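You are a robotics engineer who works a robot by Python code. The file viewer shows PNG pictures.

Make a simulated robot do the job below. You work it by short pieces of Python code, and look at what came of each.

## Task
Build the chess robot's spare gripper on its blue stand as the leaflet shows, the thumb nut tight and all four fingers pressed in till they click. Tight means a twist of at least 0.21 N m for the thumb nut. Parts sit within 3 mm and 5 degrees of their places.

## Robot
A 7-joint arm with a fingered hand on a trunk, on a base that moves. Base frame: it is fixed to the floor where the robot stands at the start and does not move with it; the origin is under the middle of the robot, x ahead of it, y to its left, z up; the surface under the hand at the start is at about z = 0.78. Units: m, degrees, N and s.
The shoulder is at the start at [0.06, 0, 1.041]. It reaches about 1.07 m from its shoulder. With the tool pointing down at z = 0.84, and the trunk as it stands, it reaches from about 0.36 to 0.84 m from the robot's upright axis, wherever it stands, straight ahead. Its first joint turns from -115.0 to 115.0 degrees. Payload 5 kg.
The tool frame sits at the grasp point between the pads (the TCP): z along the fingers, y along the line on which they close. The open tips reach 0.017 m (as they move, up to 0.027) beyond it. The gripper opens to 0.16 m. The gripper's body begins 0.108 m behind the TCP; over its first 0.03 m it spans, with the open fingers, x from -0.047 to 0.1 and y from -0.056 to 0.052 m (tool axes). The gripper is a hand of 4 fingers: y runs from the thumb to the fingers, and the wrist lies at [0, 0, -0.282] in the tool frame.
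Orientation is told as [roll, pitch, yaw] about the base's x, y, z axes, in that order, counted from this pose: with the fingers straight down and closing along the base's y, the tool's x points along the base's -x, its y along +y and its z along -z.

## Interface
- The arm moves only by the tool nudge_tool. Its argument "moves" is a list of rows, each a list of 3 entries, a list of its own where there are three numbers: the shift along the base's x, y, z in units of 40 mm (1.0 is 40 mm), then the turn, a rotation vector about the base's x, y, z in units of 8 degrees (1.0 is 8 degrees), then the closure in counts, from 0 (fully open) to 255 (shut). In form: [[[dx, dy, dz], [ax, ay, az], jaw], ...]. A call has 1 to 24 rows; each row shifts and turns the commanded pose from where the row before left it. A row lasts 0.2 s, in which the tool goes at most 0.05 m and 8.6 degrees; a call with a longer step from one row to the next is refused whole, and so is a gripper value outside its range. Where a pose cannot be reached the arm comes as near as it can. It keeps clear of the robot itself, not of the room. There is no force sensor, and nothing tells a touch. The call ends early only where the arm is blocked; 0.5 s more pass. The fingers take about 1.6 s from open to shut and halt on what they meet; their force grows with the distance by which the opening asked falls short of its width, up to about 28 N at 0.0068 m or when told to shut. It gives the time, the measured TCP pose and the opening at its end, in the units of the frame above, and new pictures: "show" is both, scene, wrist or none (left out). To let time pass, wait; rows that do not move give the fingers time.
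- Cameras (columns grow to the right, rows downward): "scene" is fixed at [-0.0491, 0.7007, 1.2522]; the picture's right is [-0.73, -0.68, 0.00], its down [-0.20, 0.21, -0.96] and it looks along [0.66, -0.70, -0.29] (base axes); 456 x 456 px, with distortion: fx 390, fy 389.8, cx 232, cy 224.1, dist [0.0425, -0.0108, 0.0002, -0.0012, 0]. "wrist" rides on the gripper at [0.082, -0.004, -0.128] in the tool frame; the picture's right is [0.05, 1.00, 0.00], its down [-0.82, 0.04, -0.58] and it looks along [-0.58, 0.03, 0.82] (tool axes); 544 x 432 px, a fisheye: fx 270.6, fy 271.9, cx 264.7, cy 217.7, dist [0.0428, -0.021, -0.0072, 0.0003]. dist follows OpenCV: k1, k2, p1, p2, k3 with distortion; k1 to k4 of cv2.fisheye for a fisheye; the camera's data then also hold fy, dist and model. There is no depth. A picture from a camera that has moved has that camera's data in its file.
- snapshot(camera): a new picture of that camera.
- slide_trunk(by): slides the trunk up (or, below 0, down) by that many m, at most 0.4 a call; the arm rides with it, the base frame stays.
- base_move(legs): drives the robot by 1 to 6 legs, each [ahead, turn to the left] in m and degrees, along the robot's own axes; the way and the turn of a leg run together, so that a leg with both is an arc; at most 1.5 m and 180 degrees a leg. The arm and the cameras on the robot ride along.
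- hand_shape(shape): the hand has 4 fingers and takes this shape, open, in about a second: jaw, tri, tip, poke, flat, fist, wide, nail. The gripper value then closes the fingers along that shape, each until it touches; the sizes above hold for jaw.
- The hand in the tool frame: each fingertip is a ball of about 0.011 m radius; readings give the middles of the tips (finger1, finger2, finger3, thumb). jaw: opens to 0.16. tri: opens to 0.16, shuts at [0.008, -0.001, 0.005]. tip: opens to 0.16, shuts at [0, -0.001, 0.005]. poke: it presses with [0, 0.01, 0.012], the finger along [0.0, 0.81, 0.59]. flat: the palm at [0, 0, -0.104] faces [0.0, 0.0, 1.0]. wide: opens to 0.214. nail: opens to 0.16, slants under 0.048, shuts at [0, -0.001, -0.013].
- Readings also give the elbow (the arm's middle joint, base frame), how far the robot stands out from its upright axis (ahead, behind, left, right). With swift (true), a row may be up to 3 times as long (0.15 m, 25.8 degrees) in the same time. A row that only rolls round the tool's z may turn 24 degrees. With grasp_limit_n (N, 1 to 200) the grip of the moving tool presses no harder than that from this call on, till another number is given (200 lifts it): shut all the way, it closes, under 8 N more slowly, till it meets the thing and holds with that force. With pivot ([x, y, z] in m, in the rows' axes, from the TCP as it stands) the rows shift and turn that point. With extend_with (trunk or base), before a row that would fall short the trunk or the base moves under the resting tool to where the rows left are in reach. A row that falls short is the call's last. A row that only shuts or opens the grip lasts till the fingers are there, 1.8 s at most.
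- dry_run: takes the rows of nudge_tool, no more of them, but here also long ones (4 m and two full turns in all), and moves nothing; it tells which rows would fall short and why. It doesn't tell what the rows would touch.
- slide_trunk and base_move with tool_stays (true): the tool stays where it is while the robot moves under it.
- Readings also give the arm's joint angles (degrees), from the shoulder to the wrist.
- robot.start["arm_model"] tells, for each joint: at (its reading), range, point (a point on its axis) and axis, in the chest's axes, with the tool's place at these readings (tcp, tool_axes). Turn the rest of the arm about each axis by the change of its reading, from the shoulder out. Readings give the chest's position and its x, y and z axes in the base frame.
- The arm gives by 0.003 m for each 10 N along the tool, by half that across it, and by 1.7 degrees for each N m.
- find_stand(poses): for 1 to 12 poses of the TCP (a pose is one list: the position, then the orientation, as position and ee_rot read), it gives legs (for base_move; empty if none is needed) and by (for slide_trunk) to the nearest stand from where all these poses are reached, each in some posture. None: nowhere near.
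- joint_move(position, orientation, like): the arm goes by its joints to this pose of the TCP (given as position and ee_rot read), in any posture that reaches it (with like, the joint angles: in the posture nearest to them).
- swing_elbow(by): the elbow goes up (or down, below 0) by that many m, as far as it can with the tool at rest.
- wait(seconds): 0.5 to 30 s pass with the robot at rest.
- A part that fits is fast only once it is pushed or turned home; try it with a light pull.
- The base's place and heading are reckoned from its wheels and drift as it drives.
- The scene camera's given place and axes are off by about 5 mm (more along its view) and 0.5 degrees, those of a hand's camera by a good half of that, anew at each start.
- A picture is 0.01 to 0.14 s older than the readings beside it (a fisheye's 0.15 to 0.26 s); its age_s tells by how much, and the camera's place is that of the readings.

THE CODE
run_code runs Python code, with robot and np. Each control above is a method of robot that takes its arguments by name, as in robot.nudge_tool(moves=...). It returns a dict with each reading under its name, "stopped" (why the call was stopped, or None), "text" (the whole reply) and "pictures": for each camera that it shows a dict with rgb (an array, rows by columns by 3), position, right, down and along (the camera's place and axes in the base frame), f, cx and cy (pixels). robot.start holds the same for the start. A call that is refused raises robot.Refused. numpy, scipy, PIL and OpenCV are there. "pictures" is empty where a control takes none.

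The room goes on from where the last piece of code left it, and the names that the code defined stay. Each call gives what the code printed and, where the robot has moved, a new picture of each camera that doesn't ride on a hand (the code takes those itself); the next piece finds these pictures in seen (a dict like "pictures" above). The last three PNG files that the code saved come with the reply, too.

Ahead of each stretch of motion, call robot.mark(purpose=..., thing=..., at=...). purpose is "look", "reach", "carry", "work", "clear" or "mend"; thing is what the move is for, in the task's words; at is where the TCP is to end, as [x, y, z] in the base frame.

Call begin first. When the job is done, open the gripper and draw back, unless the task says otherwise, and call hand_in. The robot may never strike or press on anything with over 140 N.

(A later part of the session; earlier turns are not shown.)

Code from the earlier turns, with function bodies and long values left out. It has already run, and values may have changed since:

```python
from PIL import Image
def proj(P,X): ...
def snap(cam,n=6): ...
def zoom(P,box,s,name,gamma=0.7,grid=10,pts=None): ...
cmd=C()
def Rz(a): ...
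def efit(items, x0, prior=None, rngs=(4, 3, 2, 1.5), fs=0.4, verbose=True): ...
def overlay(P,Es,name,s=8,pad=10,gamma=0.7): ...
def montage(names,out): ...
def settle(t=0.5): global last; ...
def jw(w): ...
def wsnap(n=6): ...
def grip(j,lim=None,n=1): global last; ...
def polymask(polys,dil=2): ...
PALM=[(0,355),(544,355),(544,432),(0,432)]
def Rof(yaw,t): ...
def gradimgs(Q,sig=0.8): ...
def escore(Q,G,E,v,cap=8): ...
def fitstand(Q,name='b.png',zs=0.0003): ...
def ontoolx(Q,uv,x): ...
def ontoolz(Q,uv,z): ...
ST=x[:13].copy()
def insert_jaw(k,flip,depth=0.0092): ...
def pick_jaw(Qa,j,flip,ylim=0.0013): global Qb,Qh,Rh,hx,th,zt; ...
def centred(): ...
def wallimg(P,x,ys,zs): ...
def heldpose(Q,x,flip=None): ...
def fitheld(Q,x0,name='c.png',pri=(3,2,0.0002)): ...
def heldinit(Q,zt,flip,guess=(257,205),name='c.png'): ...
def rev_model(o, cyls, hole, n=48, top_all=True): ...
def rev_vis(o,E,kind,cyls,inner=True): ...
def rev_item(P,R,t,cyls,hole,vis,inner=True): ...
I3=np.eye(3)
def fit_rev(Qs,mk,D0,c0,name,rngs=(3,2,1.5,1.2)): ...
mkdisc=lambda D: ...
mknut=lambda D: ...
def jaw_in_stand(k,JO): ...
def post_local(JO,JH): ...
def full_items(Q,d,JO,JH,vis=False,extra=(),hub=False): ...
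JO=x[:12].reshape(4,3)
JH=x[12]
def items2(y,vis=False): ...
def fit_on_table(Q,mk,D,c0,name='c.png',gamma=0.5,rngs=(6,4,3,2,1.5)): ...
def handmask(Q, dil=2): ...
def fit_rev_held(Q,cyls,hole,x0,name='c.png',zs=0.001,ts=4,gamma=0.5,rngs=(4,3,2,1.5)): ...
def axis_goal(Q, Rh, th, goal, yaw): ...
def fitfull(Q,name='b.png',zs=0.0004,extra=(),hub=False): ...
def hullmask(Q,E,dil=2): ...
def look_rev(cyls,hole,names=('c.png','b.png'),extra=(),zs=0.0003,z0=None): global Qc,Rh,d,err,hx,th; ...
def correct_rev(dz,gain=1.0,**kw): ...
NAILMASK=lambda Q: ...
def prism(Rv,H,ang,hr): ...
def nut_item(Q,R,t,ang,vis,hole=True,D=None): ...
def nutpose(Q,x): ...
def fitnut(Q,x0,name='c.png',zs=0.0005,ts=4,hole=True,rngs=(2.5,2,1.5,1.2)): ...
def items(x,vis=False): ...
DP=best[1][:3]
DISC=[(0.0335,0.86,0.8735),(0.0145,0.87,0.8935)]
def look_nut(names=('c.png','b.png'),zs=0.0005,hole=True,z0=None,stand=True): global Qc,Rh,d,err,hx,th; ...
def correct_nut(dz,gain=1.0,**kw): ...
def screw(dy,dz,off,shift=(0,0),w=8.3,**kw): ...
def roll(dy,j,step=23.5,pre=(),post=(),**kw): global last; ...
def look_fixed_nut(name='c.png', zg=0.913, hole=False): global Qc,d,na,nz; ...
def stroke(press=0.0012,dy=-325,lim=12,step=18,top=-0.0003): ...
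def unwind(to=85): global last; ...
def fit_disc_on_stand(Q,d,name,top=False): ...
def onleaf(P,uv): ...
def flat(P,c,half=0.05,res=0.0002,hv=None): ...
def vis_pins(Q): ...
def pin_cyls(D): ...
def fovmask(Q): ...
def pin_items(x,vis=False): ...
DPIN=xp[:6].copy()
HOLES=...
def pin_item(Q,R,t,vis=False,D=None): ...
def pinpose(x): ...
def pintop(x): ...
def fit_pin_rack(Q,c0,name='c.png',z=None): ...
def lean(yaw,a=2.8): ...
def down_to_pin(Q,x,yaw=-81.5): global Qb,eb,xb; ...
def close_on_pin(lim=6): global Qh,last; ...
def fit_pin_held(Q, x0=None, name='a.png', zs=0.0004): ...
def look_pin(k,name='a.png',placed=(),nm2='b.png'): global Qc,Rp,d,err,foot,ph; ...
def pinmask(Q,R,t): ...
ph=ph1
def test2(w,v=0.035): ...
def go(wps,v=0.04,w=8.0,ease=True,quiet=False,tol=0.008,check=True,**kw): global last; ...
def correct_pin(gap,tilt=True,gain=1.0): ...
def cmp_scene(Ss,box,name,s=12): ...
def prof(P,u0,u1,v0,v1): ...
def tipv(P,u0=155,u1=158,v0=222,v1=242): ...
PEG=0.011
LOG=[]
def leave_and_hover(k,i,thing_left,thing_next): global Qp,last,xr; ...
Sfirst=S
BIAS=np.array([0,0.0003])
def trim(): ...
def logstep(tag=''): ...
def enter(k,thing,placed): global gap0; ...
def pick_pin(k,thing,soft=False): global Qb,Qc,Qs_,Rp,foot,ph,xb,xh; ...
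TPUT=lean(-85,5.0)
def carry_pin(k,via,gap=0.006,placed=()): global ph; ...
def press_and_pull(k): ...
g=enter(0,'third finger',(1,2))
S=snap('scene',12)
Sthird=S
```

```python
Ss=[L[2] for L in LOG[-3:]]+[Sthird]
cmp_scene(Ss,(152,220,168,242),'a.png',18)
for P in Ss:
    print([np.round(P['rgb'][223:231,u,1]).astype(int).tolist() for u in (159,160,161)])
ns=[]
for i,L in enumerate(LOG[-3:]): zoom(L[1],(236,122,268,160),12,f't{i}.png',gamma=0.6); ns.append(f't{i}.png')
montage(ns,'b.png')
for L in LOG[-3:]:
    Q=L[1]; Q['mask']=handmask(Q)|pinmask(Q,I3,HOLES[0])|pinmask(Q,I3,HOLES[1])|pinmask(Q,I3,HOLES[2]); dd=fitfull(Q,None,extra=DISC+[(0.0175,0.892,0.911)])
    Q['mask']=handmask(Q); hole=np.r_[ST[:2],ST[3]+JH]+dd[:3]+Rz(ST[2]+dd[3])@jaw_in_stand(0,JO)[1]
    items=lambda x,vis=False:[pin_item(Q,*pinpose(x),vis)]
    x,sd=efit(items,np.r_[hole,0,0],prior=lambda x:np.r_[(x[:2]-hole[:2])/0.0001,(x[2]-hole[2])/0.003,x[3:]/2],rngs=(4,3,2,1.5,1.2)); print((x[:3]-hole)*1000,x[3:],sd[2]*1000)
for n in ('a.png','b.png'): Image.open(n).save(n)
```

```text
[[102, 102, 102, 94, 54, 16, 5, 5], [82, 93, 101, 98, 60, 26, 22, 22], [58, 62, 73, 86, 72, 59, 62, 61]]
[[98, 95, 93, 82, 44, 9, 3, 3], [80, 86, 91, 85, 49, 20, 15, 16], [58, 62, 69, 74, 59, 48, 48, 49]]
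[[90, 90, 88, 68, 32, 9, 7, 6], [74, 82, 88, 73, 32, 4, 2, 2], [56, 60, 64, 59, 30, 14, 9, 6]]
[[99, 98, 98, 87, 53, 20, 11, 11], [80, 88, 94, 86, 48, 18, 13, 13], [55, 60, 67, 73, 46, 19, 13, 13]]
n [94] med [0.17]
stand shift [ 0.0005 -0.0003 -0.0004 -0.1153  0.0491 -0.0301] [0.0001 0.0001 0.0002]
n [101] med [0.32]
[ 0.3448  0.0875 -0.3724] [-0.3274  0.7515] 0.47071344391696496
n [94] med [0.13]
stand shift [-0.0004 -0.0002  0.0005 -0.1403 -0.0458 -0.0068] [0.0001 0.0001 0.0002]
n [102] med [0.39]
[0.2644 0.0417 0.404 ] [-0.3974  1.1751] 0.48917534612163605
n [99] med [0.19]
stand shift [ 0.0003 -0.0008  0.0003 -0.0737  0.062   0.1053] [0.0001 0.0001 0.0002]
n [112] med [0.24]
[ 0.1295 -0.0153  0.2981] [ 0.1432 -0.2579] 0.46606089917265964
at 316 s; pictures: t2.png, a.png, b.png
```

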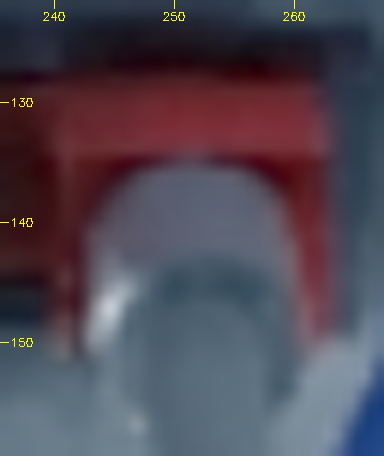

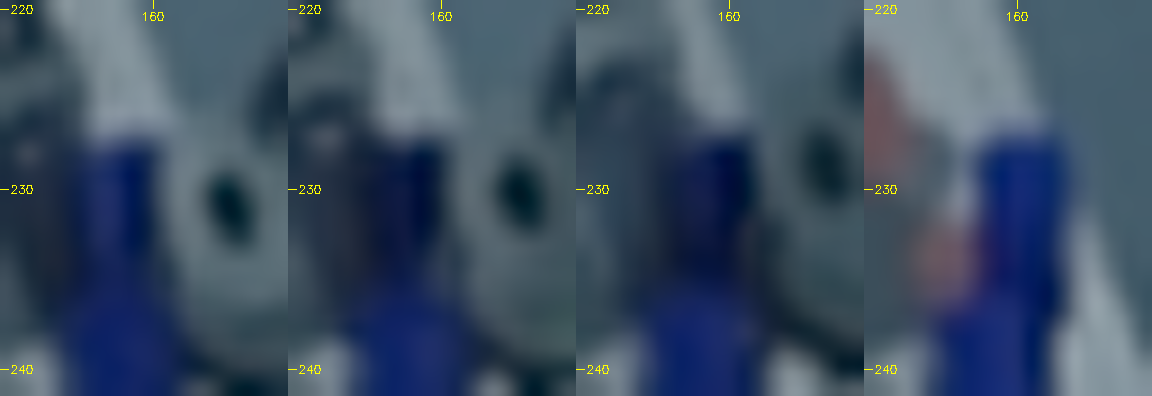

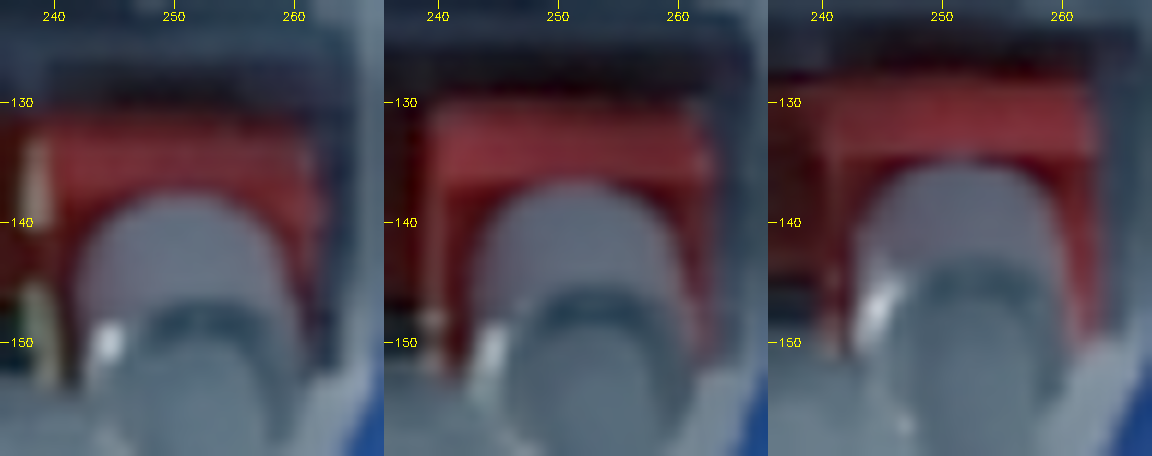

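```python
ok=pick_pin(3,'fourth finger'); print(ok)
if ok and abs(ph[3])<2 and abs(ph[4])<2:
    carry_pin(3,[(0.575,-0.06,1.0),(0.598,0.07,1.028),(0.602,0.133,1.029)],placed=(0,1,2))
    S=snap('scene',8); zoom(S,(140,205,215,305),9,'c.png',gamma=0.6)
```

```text
t 317.9 pos [0.5298, -0.2645, 0.8998] rot [3.2, 0.0, -81.3] w 0.0304 stop None | cmd [ 0.5304 -0.2648  0.9001] -81.5 [ 0.5 -3.3] 204
  q [30.3, 6.3, -13.1, 127.1, -8.1, 52.4, -69.8] tips [[0.0297, 0.1253, -0.0156], [0.0002, 0.027, 0.007], [-0.0296, 0.1242, -0.0149], [0.0005, -0.0288, 0.005]] trunk 1.0401
n [130] med [0.19]
pin [ 0.5308 -0.2646  0.7984  0.1284  0.1352] [0.0001 0.0002 0.0004 0.1383 0.0681] top [ 0.5311 -0.2649  0.9062] top in tool [-0.0002  0.0011 -0.0063]
off centre mm [-0.195   0.1068 -0.3324]
t 319.6 pos [0.5298, -0.2645, 0.8996] rot [3.2, 0.0, -81.3] w 0.0073 stop None | cmd [ 0.5304 -0.2648  0.9001] -81.5 [ 0.5 -3.3] 255
  q [30.3, 6.3, -13.1, 127.1, -8.1, 52.4, -69.8] tips [[0.0301, 0.1129, -0.0051], [-0.0004, 0.0139, 0.0058], [-0.0298, 0.1131, -0.0042], [0.0005, -0.0172, 0.0037]] trunk 1.0401
n [113] med [0.21]
pin [ 0.5308 -0.2647  0.798   0.2813  0.2564] [0.0001 0.0002 0.0005 0.143  0.078 ] top [ 0.5313 -0.2652  0.9059] top in tool [-0.0005  0.0013 -0.0062]
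t 320.8 pos [0.5302, -0.2643, 0.9234] rot [3.2, 0.0, -81.3] w 0.0069 stop None | cmd [ 0.5304 -0.2648  0.9241] -81.5 [ 0.5 -3.3] 255
  q [29.9, 4.0, -13.2, 125.6, -10.5, 56.8, -70.0] tips [[0.0304, 0.0956, 0.0049], [-0.0004, 0.0139, 0.0058], [-0.0295, 0.0949, 0.0042], [-0.0002, -0.0158, 0.0046]] trunk 1.0401
n [106] med [0.17]
held: top in tool [-0.62  1.68 -6.14] lean [0.17 1.01] +- [0.12 0.08] foot [ 0.5299 -0.2641  0.822 ]
True
t 325.3 pos [0.6002, 0.1495, 1.0049] rot [5.1, -0.2, -84.8] w 0.0068 stop None | cmd [0.6016 0.1489 1.0038] -85.0 [ 0.4 -5. ] 255
  q [3.0, -4.4, 24.7, 121.1, -18.3, 68.2, -2.4] tips [[0.0304, 0.0956, 0.0049], [0.0, 0.0131, 0.0057], [-0.0304, 0.0952, 0.0047], [-0.0004, -0.0157, 0.0026]] trunk 1.0401
n [104] med [0.21]
held: top in tool [-0.84  2.25 -6.11] lean [ 0.5 -0.1] +- [0.12 0.09] foot [0.6025 0.15   0.9036]
n [127] med [0.17]
stand shift [ 0.0001 -0.0009  0.0002  0.1915  0.023   0.0382] [0.0001 0.0001 0.0002]
peg end - hole, mm [-0.94  1.63  7.02] | foot above post 18.0 mm
at 325 s; pictures: scene, a.png, b.png, c.png
```

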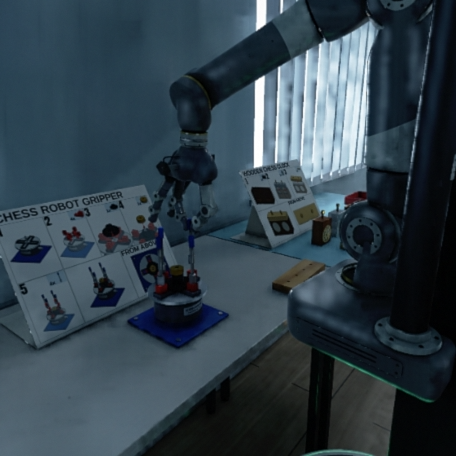

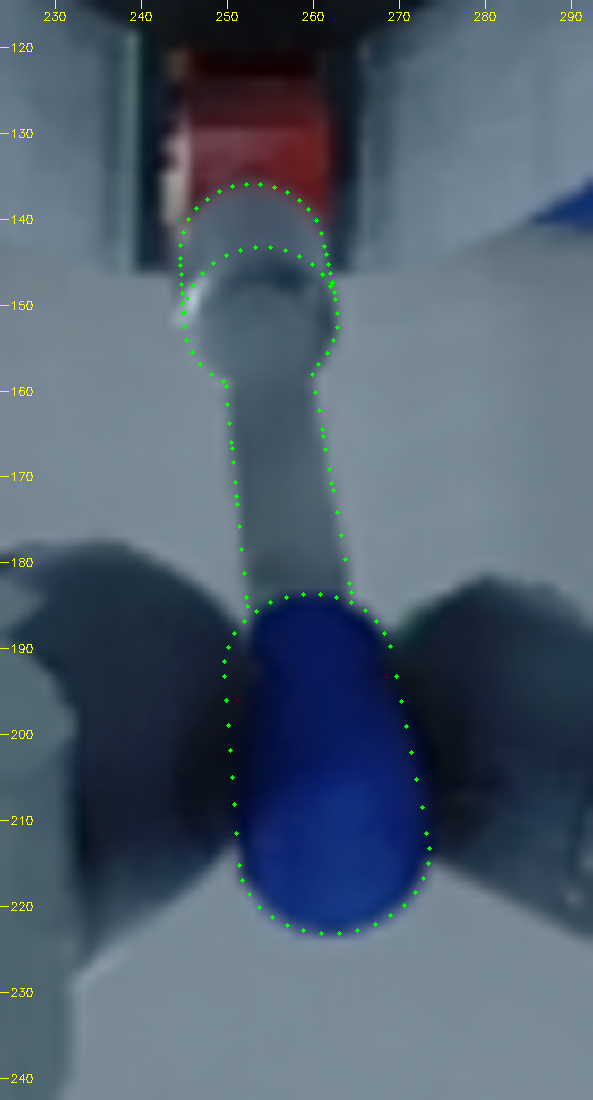

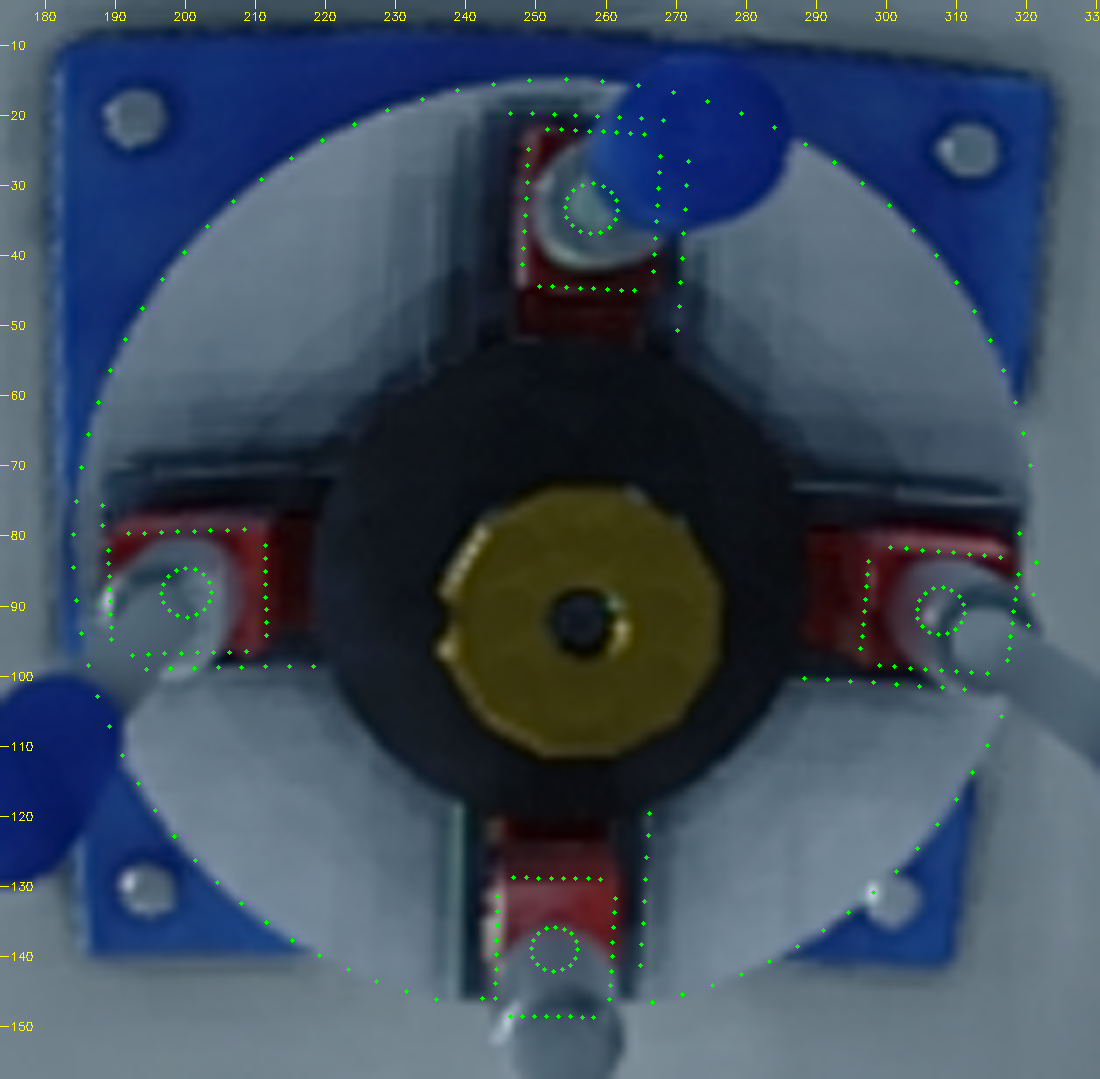

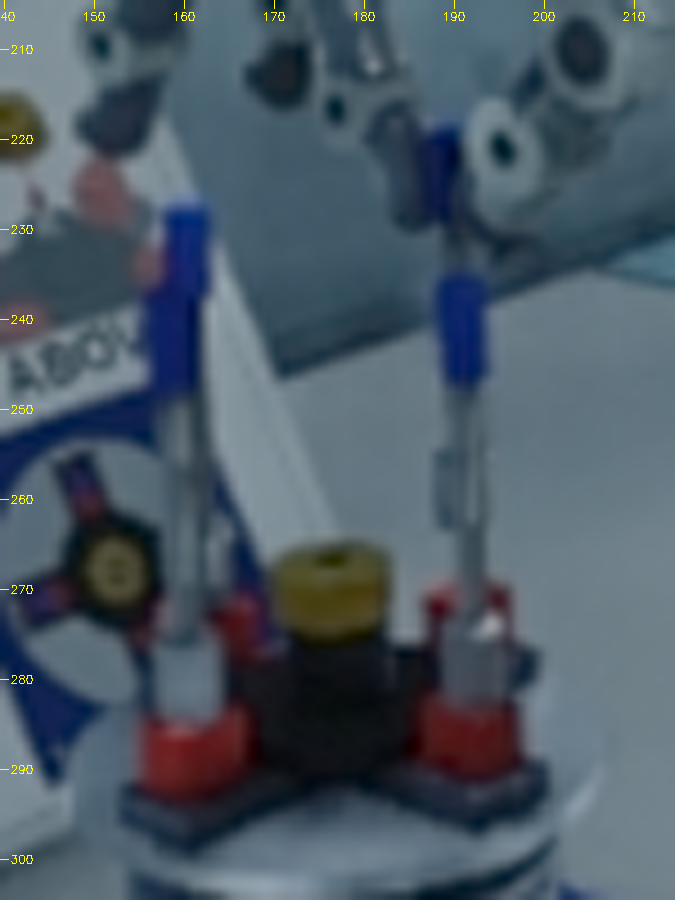

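```python
err[:2]-=BIAS; ph[3]-=0.3
correct_pin(0.002)
look_pin(3,placed=(0,1,2))
g=None
if np.linalg.norm(err[:2]-BIAS)<0.0008: g=enter(3,'fourth finger',(0,1,2))
S=snap('scene',8); zoom(S,(172,215,212,300),10,'c.png',gamma=0.6)
```

```text
shift mm [ 1.14 -0.93 -5.02] tilt [-0.2  0.1]
t 326.6 pos [0.6023, 0.1466, 0.9995] rot [5.0, -0.1, -84.9] w 0.0068 stop None | cmd [0.6027 0.148  0.9988] -85.0 [ 0.2 -4.9] 255
  q [3.1, -4.0, 24.6, 121.6, -18.2, 67.2, -2.2] tips [[0.0304, 0.0956, 0.0049], [0.0, 0.0131, 0.0057], [-0.0304, 0.0952, 0.0047], [-0.0004, -0.0157, 0.0026]] trunk 1.0401
n [102] med [0.2]
held: top in tool [-0.91  2.26 -6.01] lean [ 0.5  -0.02] +- [0.11 0.08] foot [0.6041 0.1472 0.8982]
n [130] med [0.2]
stand shift [ 0.0007 -0.0014  0.0005  0.245   0.2383  0.1191] [0.0001 0.0001 0.0002]
peg end - hole, mm [ 0.05 -0.7   1.47] | foot above post 12.5 mm
at 327 s; pictures: scene, a.png, b.png, c.png
```

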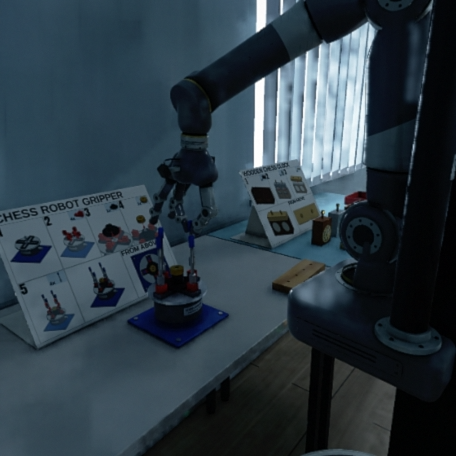

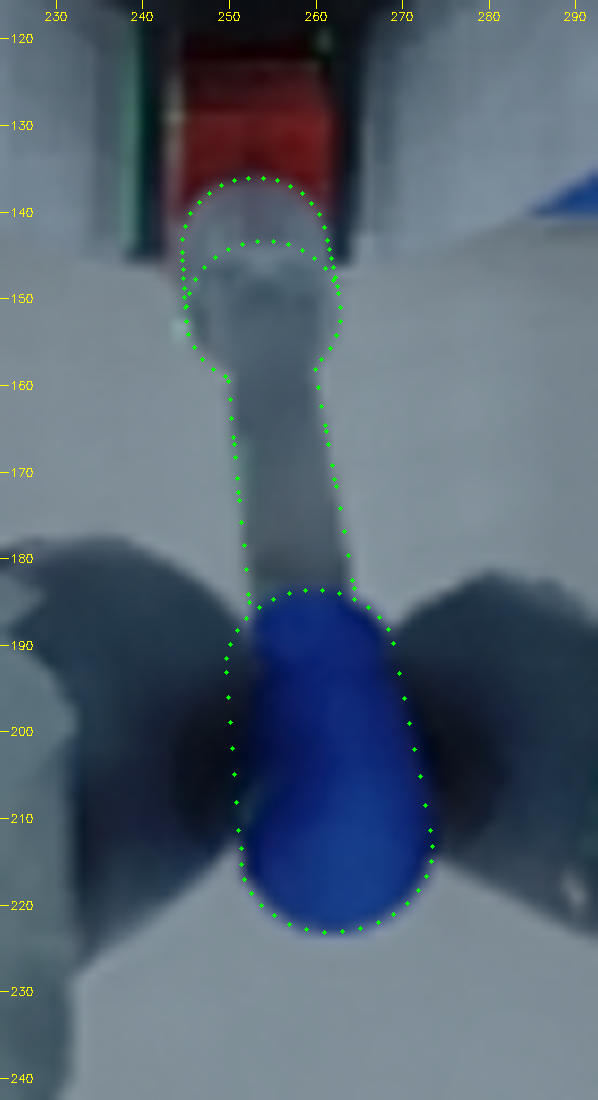

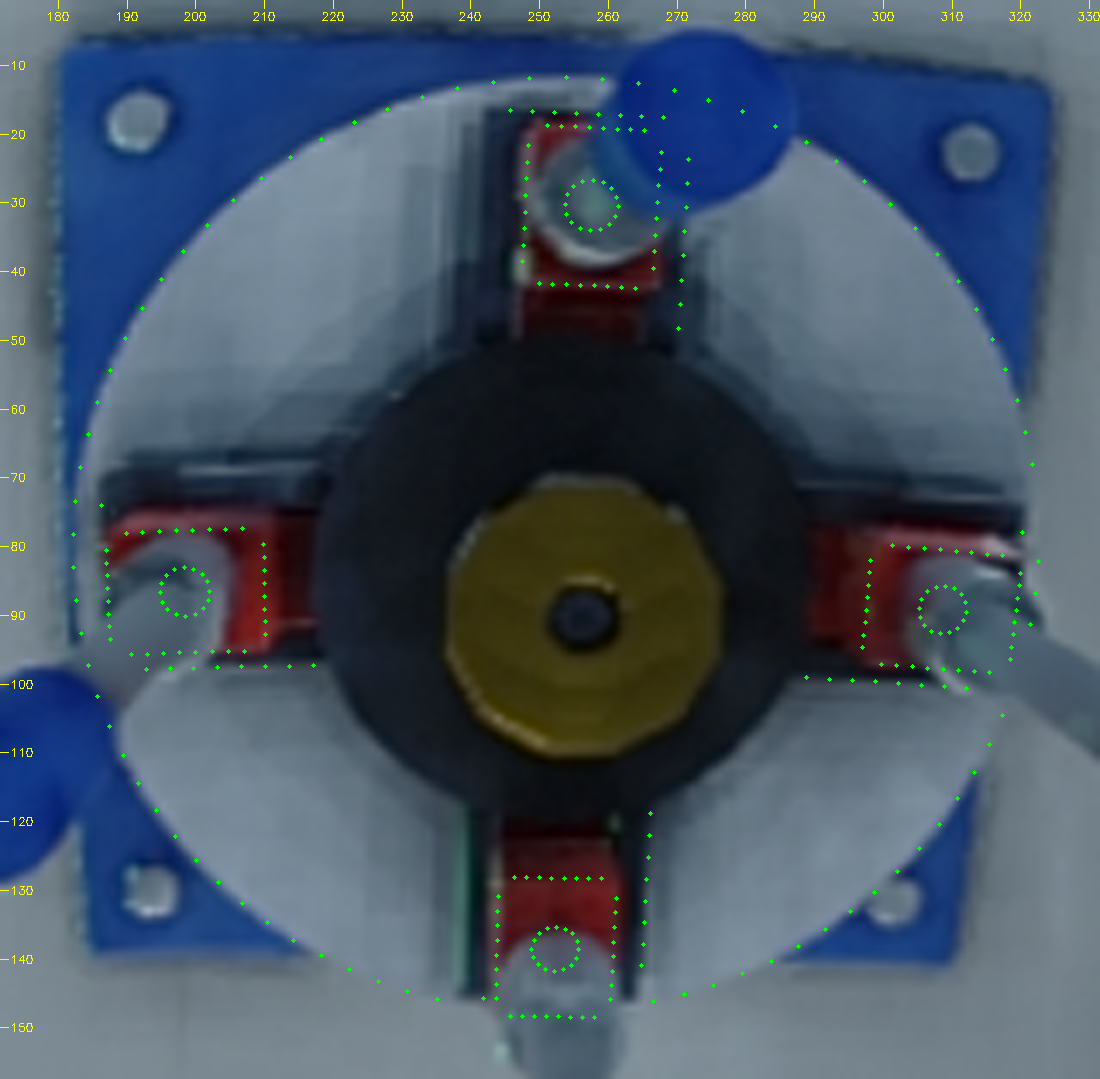

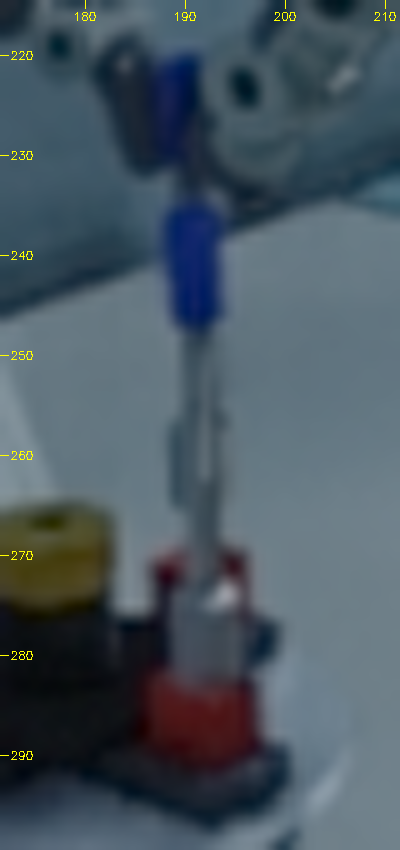

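```python
BIAS=np.array([0.0001,0.0])
g=enter(3,'fourth finger',(0,1,2))
if g<0.0014 and np.linalg.norm(err[:2]-BIAS)<0.0007 and err[2]<-0.003: press_and_pull(3)
else: print('not pressed')
```

```text
entered cmd 0.9928 tcp 0.9934 give 0.5 xy [0.6026 0.1485] w 0.0068 thumb [ -0.4 -15.7   2.6] f [ 0.  13.1  5.7]
n [105] med [0.17]
held: top in tool [-0.92  2.28 -5.97] lean [0.46 0.07] +- [0.11 0.08] foot [0.6043 0.1486 0.8917]
n [126] med [0.16]
stand shift [ 0.     -0.0005 -0.0004  0.2577  0.0308 -0.0005] [0.0001 0.0001 0.0002]
peg end - hole, mm [ 0.84 -0.11 -4.19] | foot above post 6.8 mm
not pressed
at 328 s; pictures: scene, a.png, b.png
```

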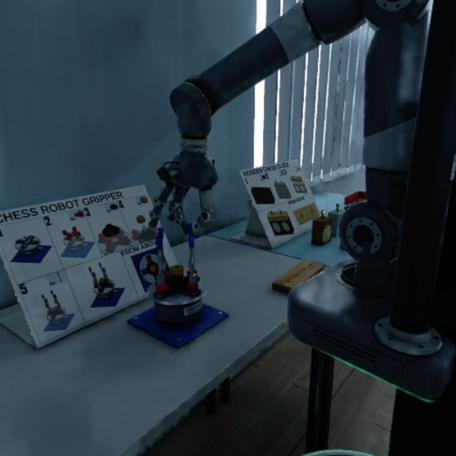

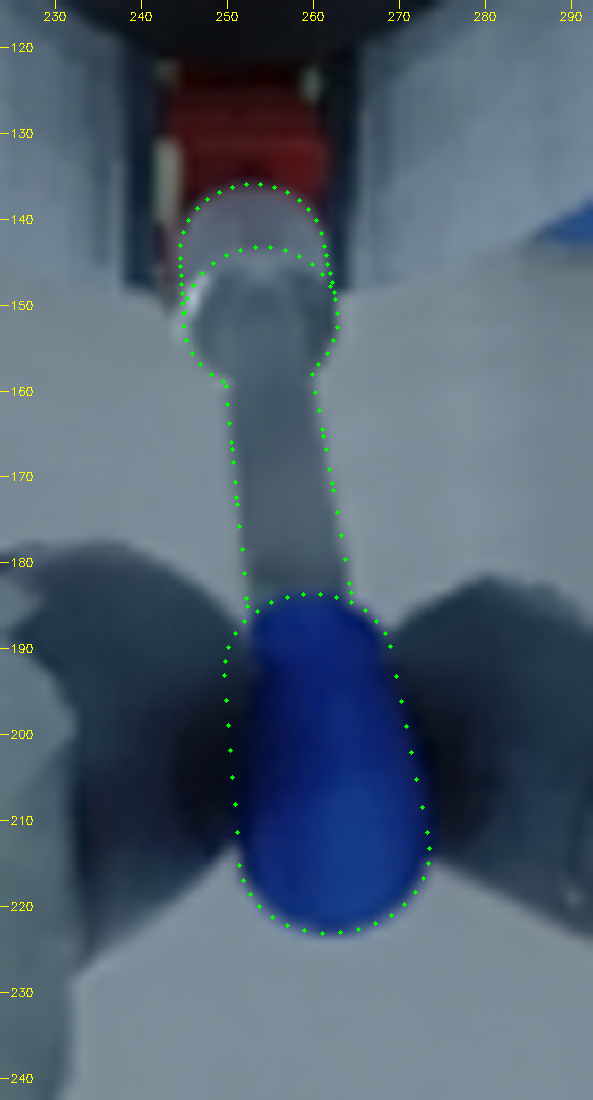

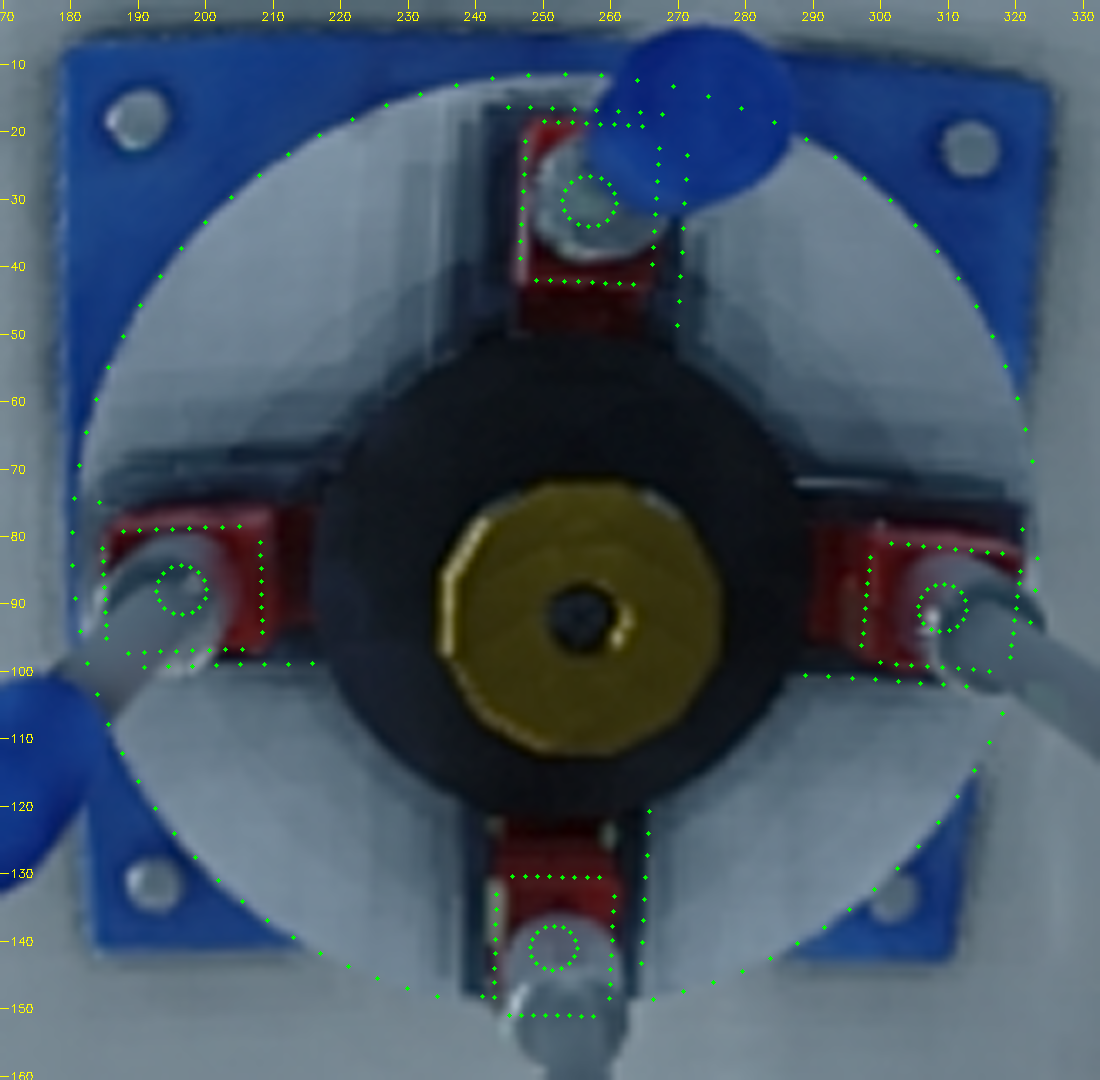

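```python
def press_and_pull2(k,dxy):
    o=ph[2]+0.0054; xy=cmd.p[:2]+dxy
    go([((*xy,0.988+o),None,None),((*xy,0.9712+o),None,None)],v=0.0035,quiet=True,tol=0.03,check=False); g=logstep('press')
    go([((*xy,0.9848+o),None,None)],v=0.005,quiet=True,tol=0.03,check=False); logstep('eased')
    grip(255,2.5)
    go([((*xy,0.9926+o),None,None)],v=0.002,quiet=True,tol=0.03,check=False); logstep('pull')
    u=proj(LOG[-1][2],[HOLES[k]+[0,0,-0.02],HOLES[k]+[0,0,0.125]]); box=(int(u[:,0].min()-11),int(u[1,1]),int(u[:,0].max()+12),int(u[0,1]+2))
    ns=[]
    for i,L in enumerate(LOG[-3:]): zoom(L[1],(232,115,282,235),6,f't{i}.png',gamma=0.6); ns.append(f't{i}.png')
    montage(ns,'b.png'); cmp_scene([L[2] for L in LOG[-3:]],box,'c.png',13); zoom(LOG[-1][1],(100,0,420,270),3.3,'a.png',gamma=0.6)
    for n in ('b.png','c.png'): Image.open(n).save(n)
press_and_pull2(3,np.array([-0.0006,0]))
def seat_check(Q,k):
    Q['mask']=handmask(Q)
    for j in range(4): Q['mask']|=pinmask(Q,I3,HOLES[j])
    dd=fitfull(Q,None,extra=DISC+[(0.0175,0.892,0.911)])
    Q['mask']=handmask(Q); hole=np.r_[ST[:2],ST[3]+JH]+dd[:3]+Rz(ST[2]+dd[3])@jaw_in_stand(k,JO)[1]
    items=lambda x,vis=False:[pin_item(Q,*pinpose(x),vis)]
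    x,sd=efit(items,np.r_[hole,0,0],prior=lambda x:np.r_[(x[:2]-hole[:2])/0.0001,(x[2]-hole[2])/0.003,x[3:]/2],rngs=(4,3,2,1.5,1.2)); print('foot off its seat, mm',(x[:3]-hole)*1000,'lean',x[3:])
for L in LOG[-3:]: seat_check(L[1],3)
```

```text
press cmd 0.9706 tcp 0.9824 give 11.8 xy [0.6035 0.1483] w 0.0101 thumb [  0.1 -14.7   1.6] f [-0.8 14.1  5.1]
eased cmd 0.9842 tcp 0.9846 give 0.4 xy [0.6022 0.148 ] w 0.0087 thumb [  0.2 -15.1   2.9] f [-1.  13.7  6.3]
t 331.4 pos [0.6018, 0.147, 0.9847] rot [5.1, -0.1, -84.8] w 0.0077 stop None | cmd [0.6021 0.1484 0.9842] -85.0 [ 0.2 -4.9] 255
  q [2.8, -3.0, 24.7, 123.0, -17.8, 64.3, -0.5] tips [[0.0302, 0.0929, 0.006], [-0.001, 0.0137, 0.0063], [-0.0299, 0.0929, 0.0049], [-0.0002, -0.016, 0.0038]] trunk 1.0404
pull cmd 0.9920 tcp 0.9918 give -0.2 xy [0.6028 0.1488] w 0.0068 thumb [ -0.2 -16.    3.8] f [ 0.4 15.2  6.7]
n [121] med [0.14]
stand shift [ 0.0014 -0.0007 -0.0002  0.1562  0.2046 -0.0141] [0.0001 0.0001 0.0002]
n [104] med [0.23]
foot off its seat, mm [ 0.2569  0.0647 -1.2108] lean [0.2577 0.6633]
n [117] med [0.13]
stand shift [ 0.0006 -0.0019  0.0001  0.0266  0.0605  0.0645] [0.0001 0.0001 0.0002]
n [101] med [0.22]
foot off its seat, mm [ 0.2282  0.1108 -1.5823] lean [0.058  0.2875]
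n [134] med [0.2]
stand shift [ 0.0022 -0.0006  0.0008  0.0911  0.1286  0.193 ] [0.0001 0.0001 0.0002]
n [111] med [0.18]
foot off its seat, mm [ 0.0887  0.0458 -0.9761] lean [-0.5528 -0.5406]
at 333 s; pictures: scene, a.png, b.png, c.png
```

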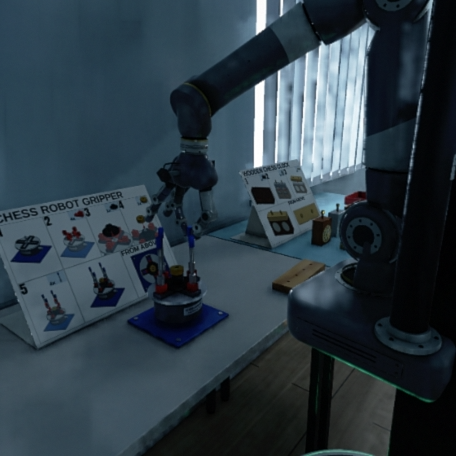

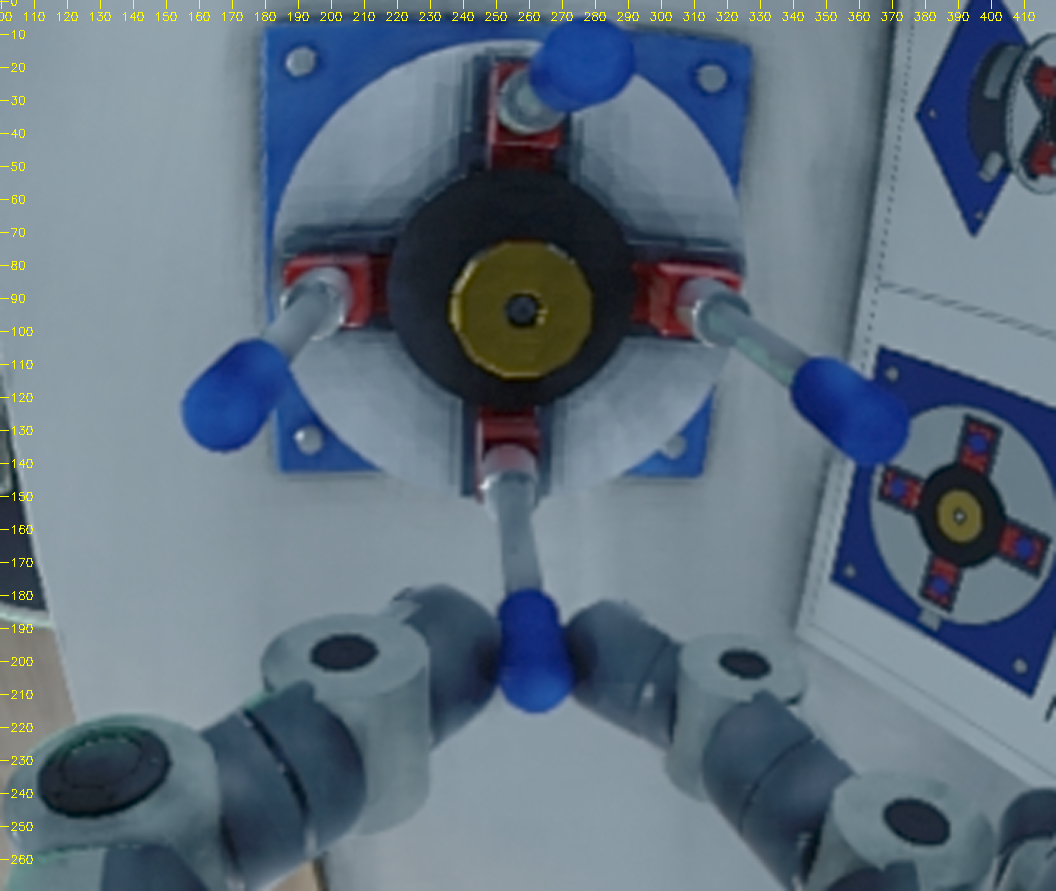

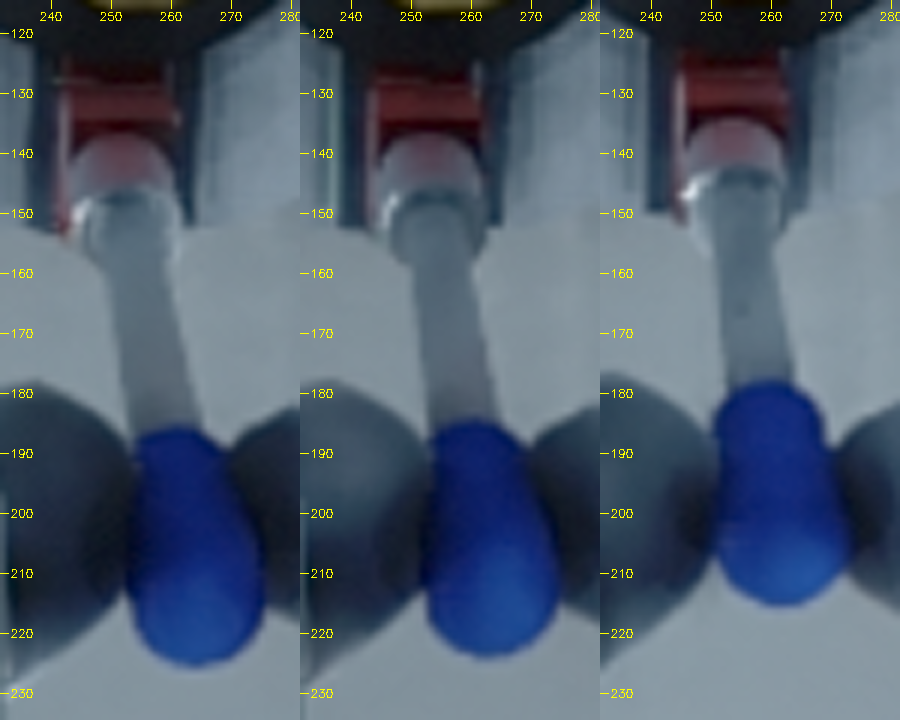

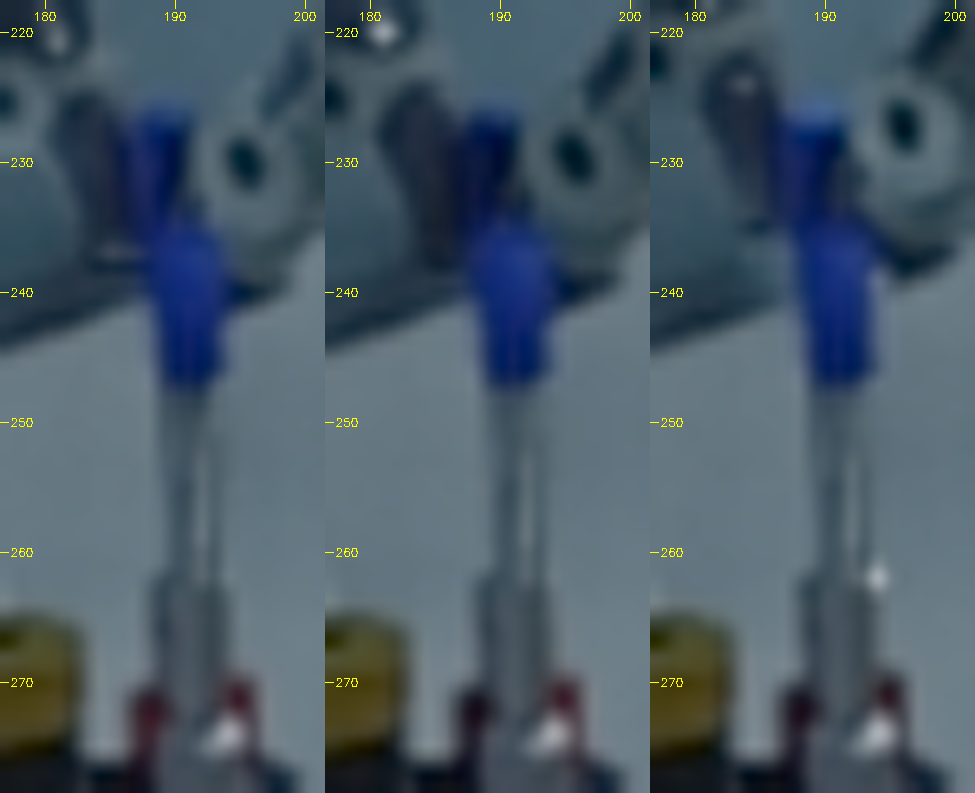

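```python
p=cmd.p.copy()
robot.mark(purpose='clear',thing='fourth finger',at=[0.60,0.10,1.12])
last=robot.nudge_tool(moves=[[[0,0,0],[0,0,0],jw(0.032)]],grasp_limit_n=12); cmd.j=jw(0.032)
go([((p[0],p[1],1.025),None,None),((p[0],p[1]-0.008,1.055),None,None),((0.60,0.10,1.12),None,0,[0,0])],v=0.03); settle(1.0)
Qf=wsnap(10); Sf=snap('scene',16)
zoom(Qf,(0,0,544,432),2,'a.png',gamma=0.7)
zoom(Sf,(0,170,345,360),3.2,'b.png',gamma=0.65)
Qf['mask']=polymask([PALM],2); m0=Qf['mask'].copy()
for j in range(4): Qf['mask']|=pinmask(Qf,I3,HOLES[j])
dd=fitfull(Qf,None,extra=DISC+[(0.0175,0.892,0.911)]); Qf['mask']=m0; Es=[]
for k in range(4):
    hole=np.r_[ST[:2],ST[3]+JH]+dd[:3]+Rz(ST[2]+dd[3])@jaw_in_stand(k,JO)[1]
    items=lambda x,vis=False:[pin_item(Qf,*pinpose(x),vis)]
    x,sd=efit(items,np.r_[hole,0,0],prior=lambda x:np.r_[(x[:2]-hole[:2])/0.0003,(x[2]-hole[2])/0.001,x[3:]/2],rngs=(3,2,1.5,1.2),verbose=False); print(k,'foot off its seat, mm',np.round((x[:3]-hole)*1000,1),'lean',np.round(x[3:],1)); Es.append(items(x)[0][1][items(x,True)[0]])
overlay(Qf,Es,'c.png',pad=25)
```

```text
t 336.1 pos [0.6018, 0.1005, 1.1196] rot [-0.2, -0.2, -84.6] w 0.1596 stop None | cmd [0.6  0.1  1.12] -85.0 [0. 0.] 0
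  q [5.5, -7.1, 18.4, 106.4, -27.0, 96.5, -22.2] tips [[0.0309, 0.1241, -0.0147], [0.0005, 0.0903, 0.0062], [-0.0305, 0.1237, -0.0146], [0.0001, -0.092, 0.0051]] trunk 1.0403
t 337.1 pos [0.6017, 0.1004, 1.1199] rot [-0.2, -0.2, -84.6] w 0.1595 stop None | cmd [0.6  0.1  1.12] -85.0 [0. 0.] 0
  q [5.5, -7.0, 18.4, 106.3, -27.2, 96.6, -22.2] tips [[0.0309, 0.1241, -0.0147], [0.0005, 0.0903, 0.0062], [-0.0305, 0.1237, -0.0146], [0.0003, -0.0913, 0.0037]] trunk 1.0403
n [93] med [0.17]
stand shift [ 0.0009 -0.0006 -0.0005  0.1922  0.0285  0.1353] [0.0001 0.0001 0.0003]
0 foot off its seat, mm [0.2 0.4 0.3] lean [0.3 0.1]
1 foot off its seat, mm [ 0.2 -0.2 -0.3] lean [7.3 0. ]
2 foot off its seat, mm [ 0.1 -0.1  0.4] lean [0.1 0.1]
3 foot off its seat, mm [-0.1  0.1  0. ] lean [-0.1  0.4]
at 337 s; pictures: scene, a.png, b.png, c.png
```

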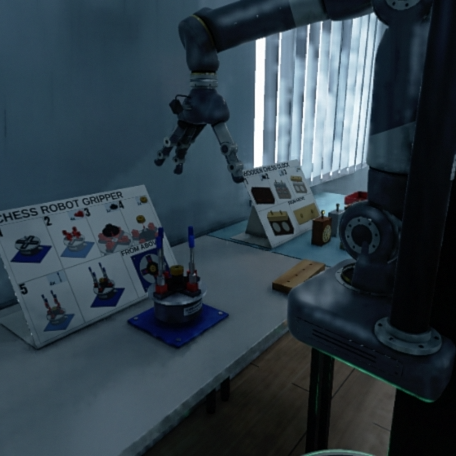

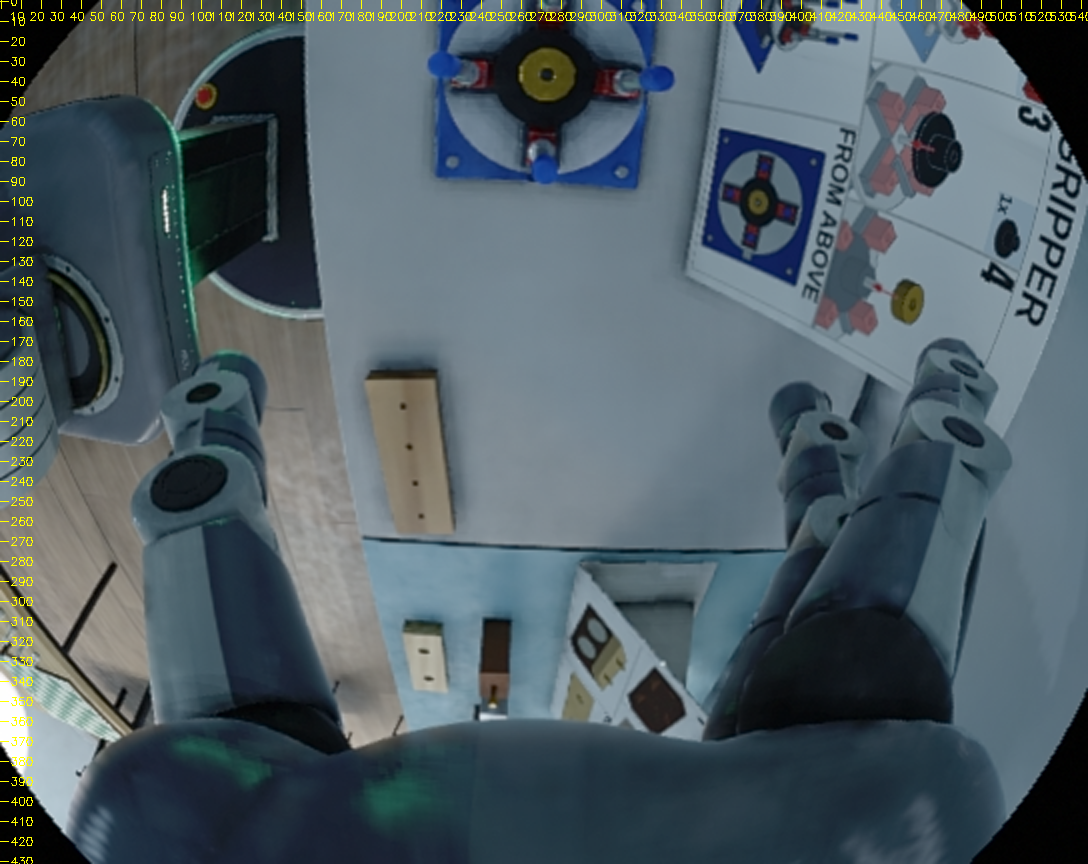

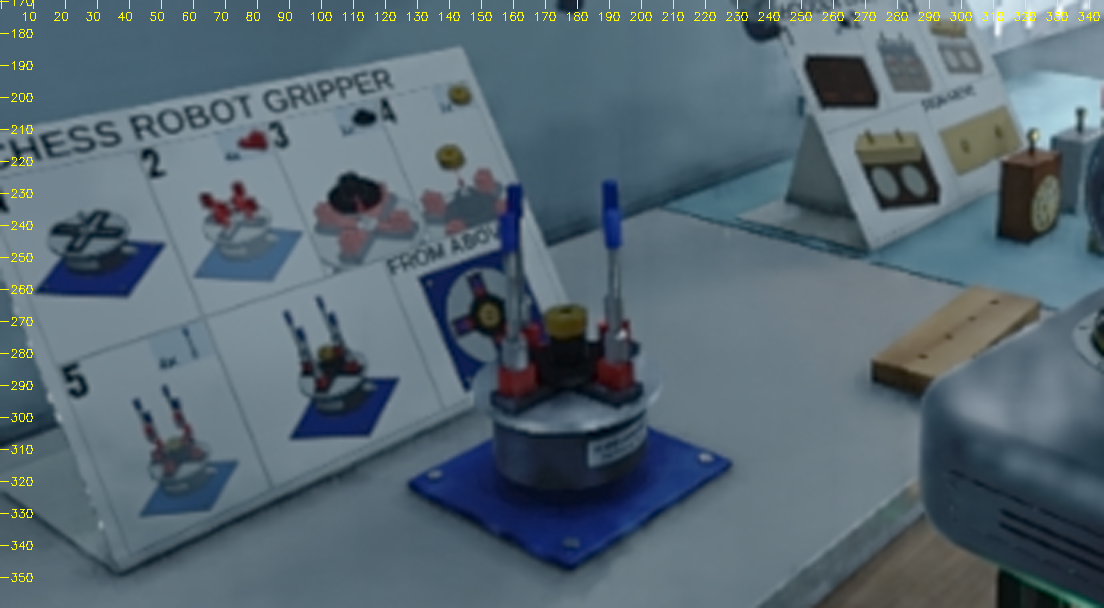

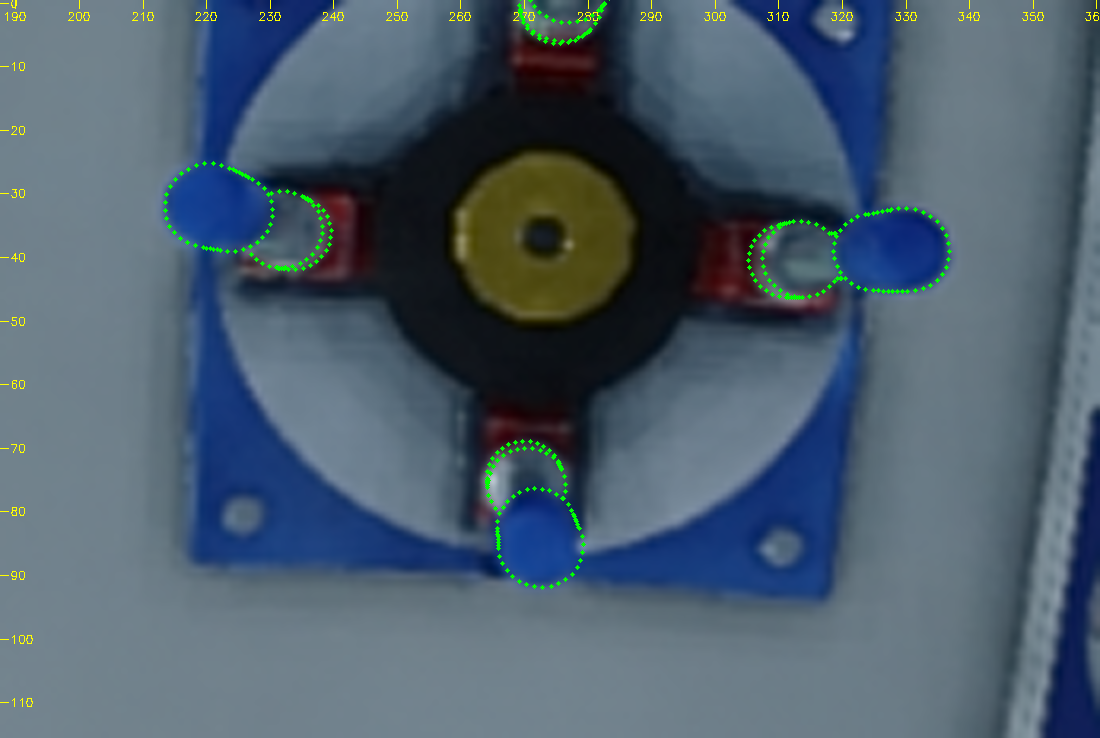

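```python
for Q in (LOG[-1][1],LOG[-6][1] if len(LOG)>6 else LOG[-2][1]):
    seat_check(Q,1)
Q=LOG[-1][1]; Q['mask']=handmask(Q)
for j in range(4): Q['mask']|=pinmask(Q,I3,HOLES[j])
dd=fitfull(Q,None,extra=DISC+[(0.0175,0.892,0.911)]); c=np.r_[ST[:2]+dd[:2],dd[2]]
items=lambda x,vis=False:[nut_item(Q,I3,c+[x[2],x[3],x[0]-DP[1]],x[1],vis,False)]
x,sd=efit(items,[0.909,20.8,0,0],prior=lambda x:x[2:]/0.0003,rngs=(2,1.5,1.2)); print('nut top, angle',x,sd)
overlay(Q,[items(x)[0][1][items(x,True)[0]]],'a.png',s=12,pad=12,gamma=0.6)
cmp_scene([Sfirst,Sf],(145,218,205,300),'b.png',9)
Image.open('a.png').save('a.png')
```

```text
n [134] med [0.2]
stand shift [ 0.0022 -0.0006  0.0008  0.0911  0.1286  0.193 ] [0.0001 0.0001 0.0002]
n [89] med [0.13]
foot off its seat, mm [ 0.0872 -0.029   1.1506] lean [0.039  0.1207]
n [88] med [0.15]
stand shift [-0.0004 -0.0002  0.0004 -0.1225 -0.048   0.0065] [0.0001 0.0001 0.0002]
n [121] med [0.22]
foot off its seat, mm [0.2115 0.0152 1.7189] lean [-0.1963  0.5423]
n [134] med [0.2]
stand shift [ 0.0022 -0.0006  0.0008  0.0911  0.1286  0.193 ] [0.0001 0.0001 0.0002]
n [72] med [0.22]
nut top, angle [ 0.9093 21.0432 -0.0004  0.0001] [0.0006 1.3872 0.0001 0.0001]
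at 337 s; pictures: t1.png, b.png, a.png
```

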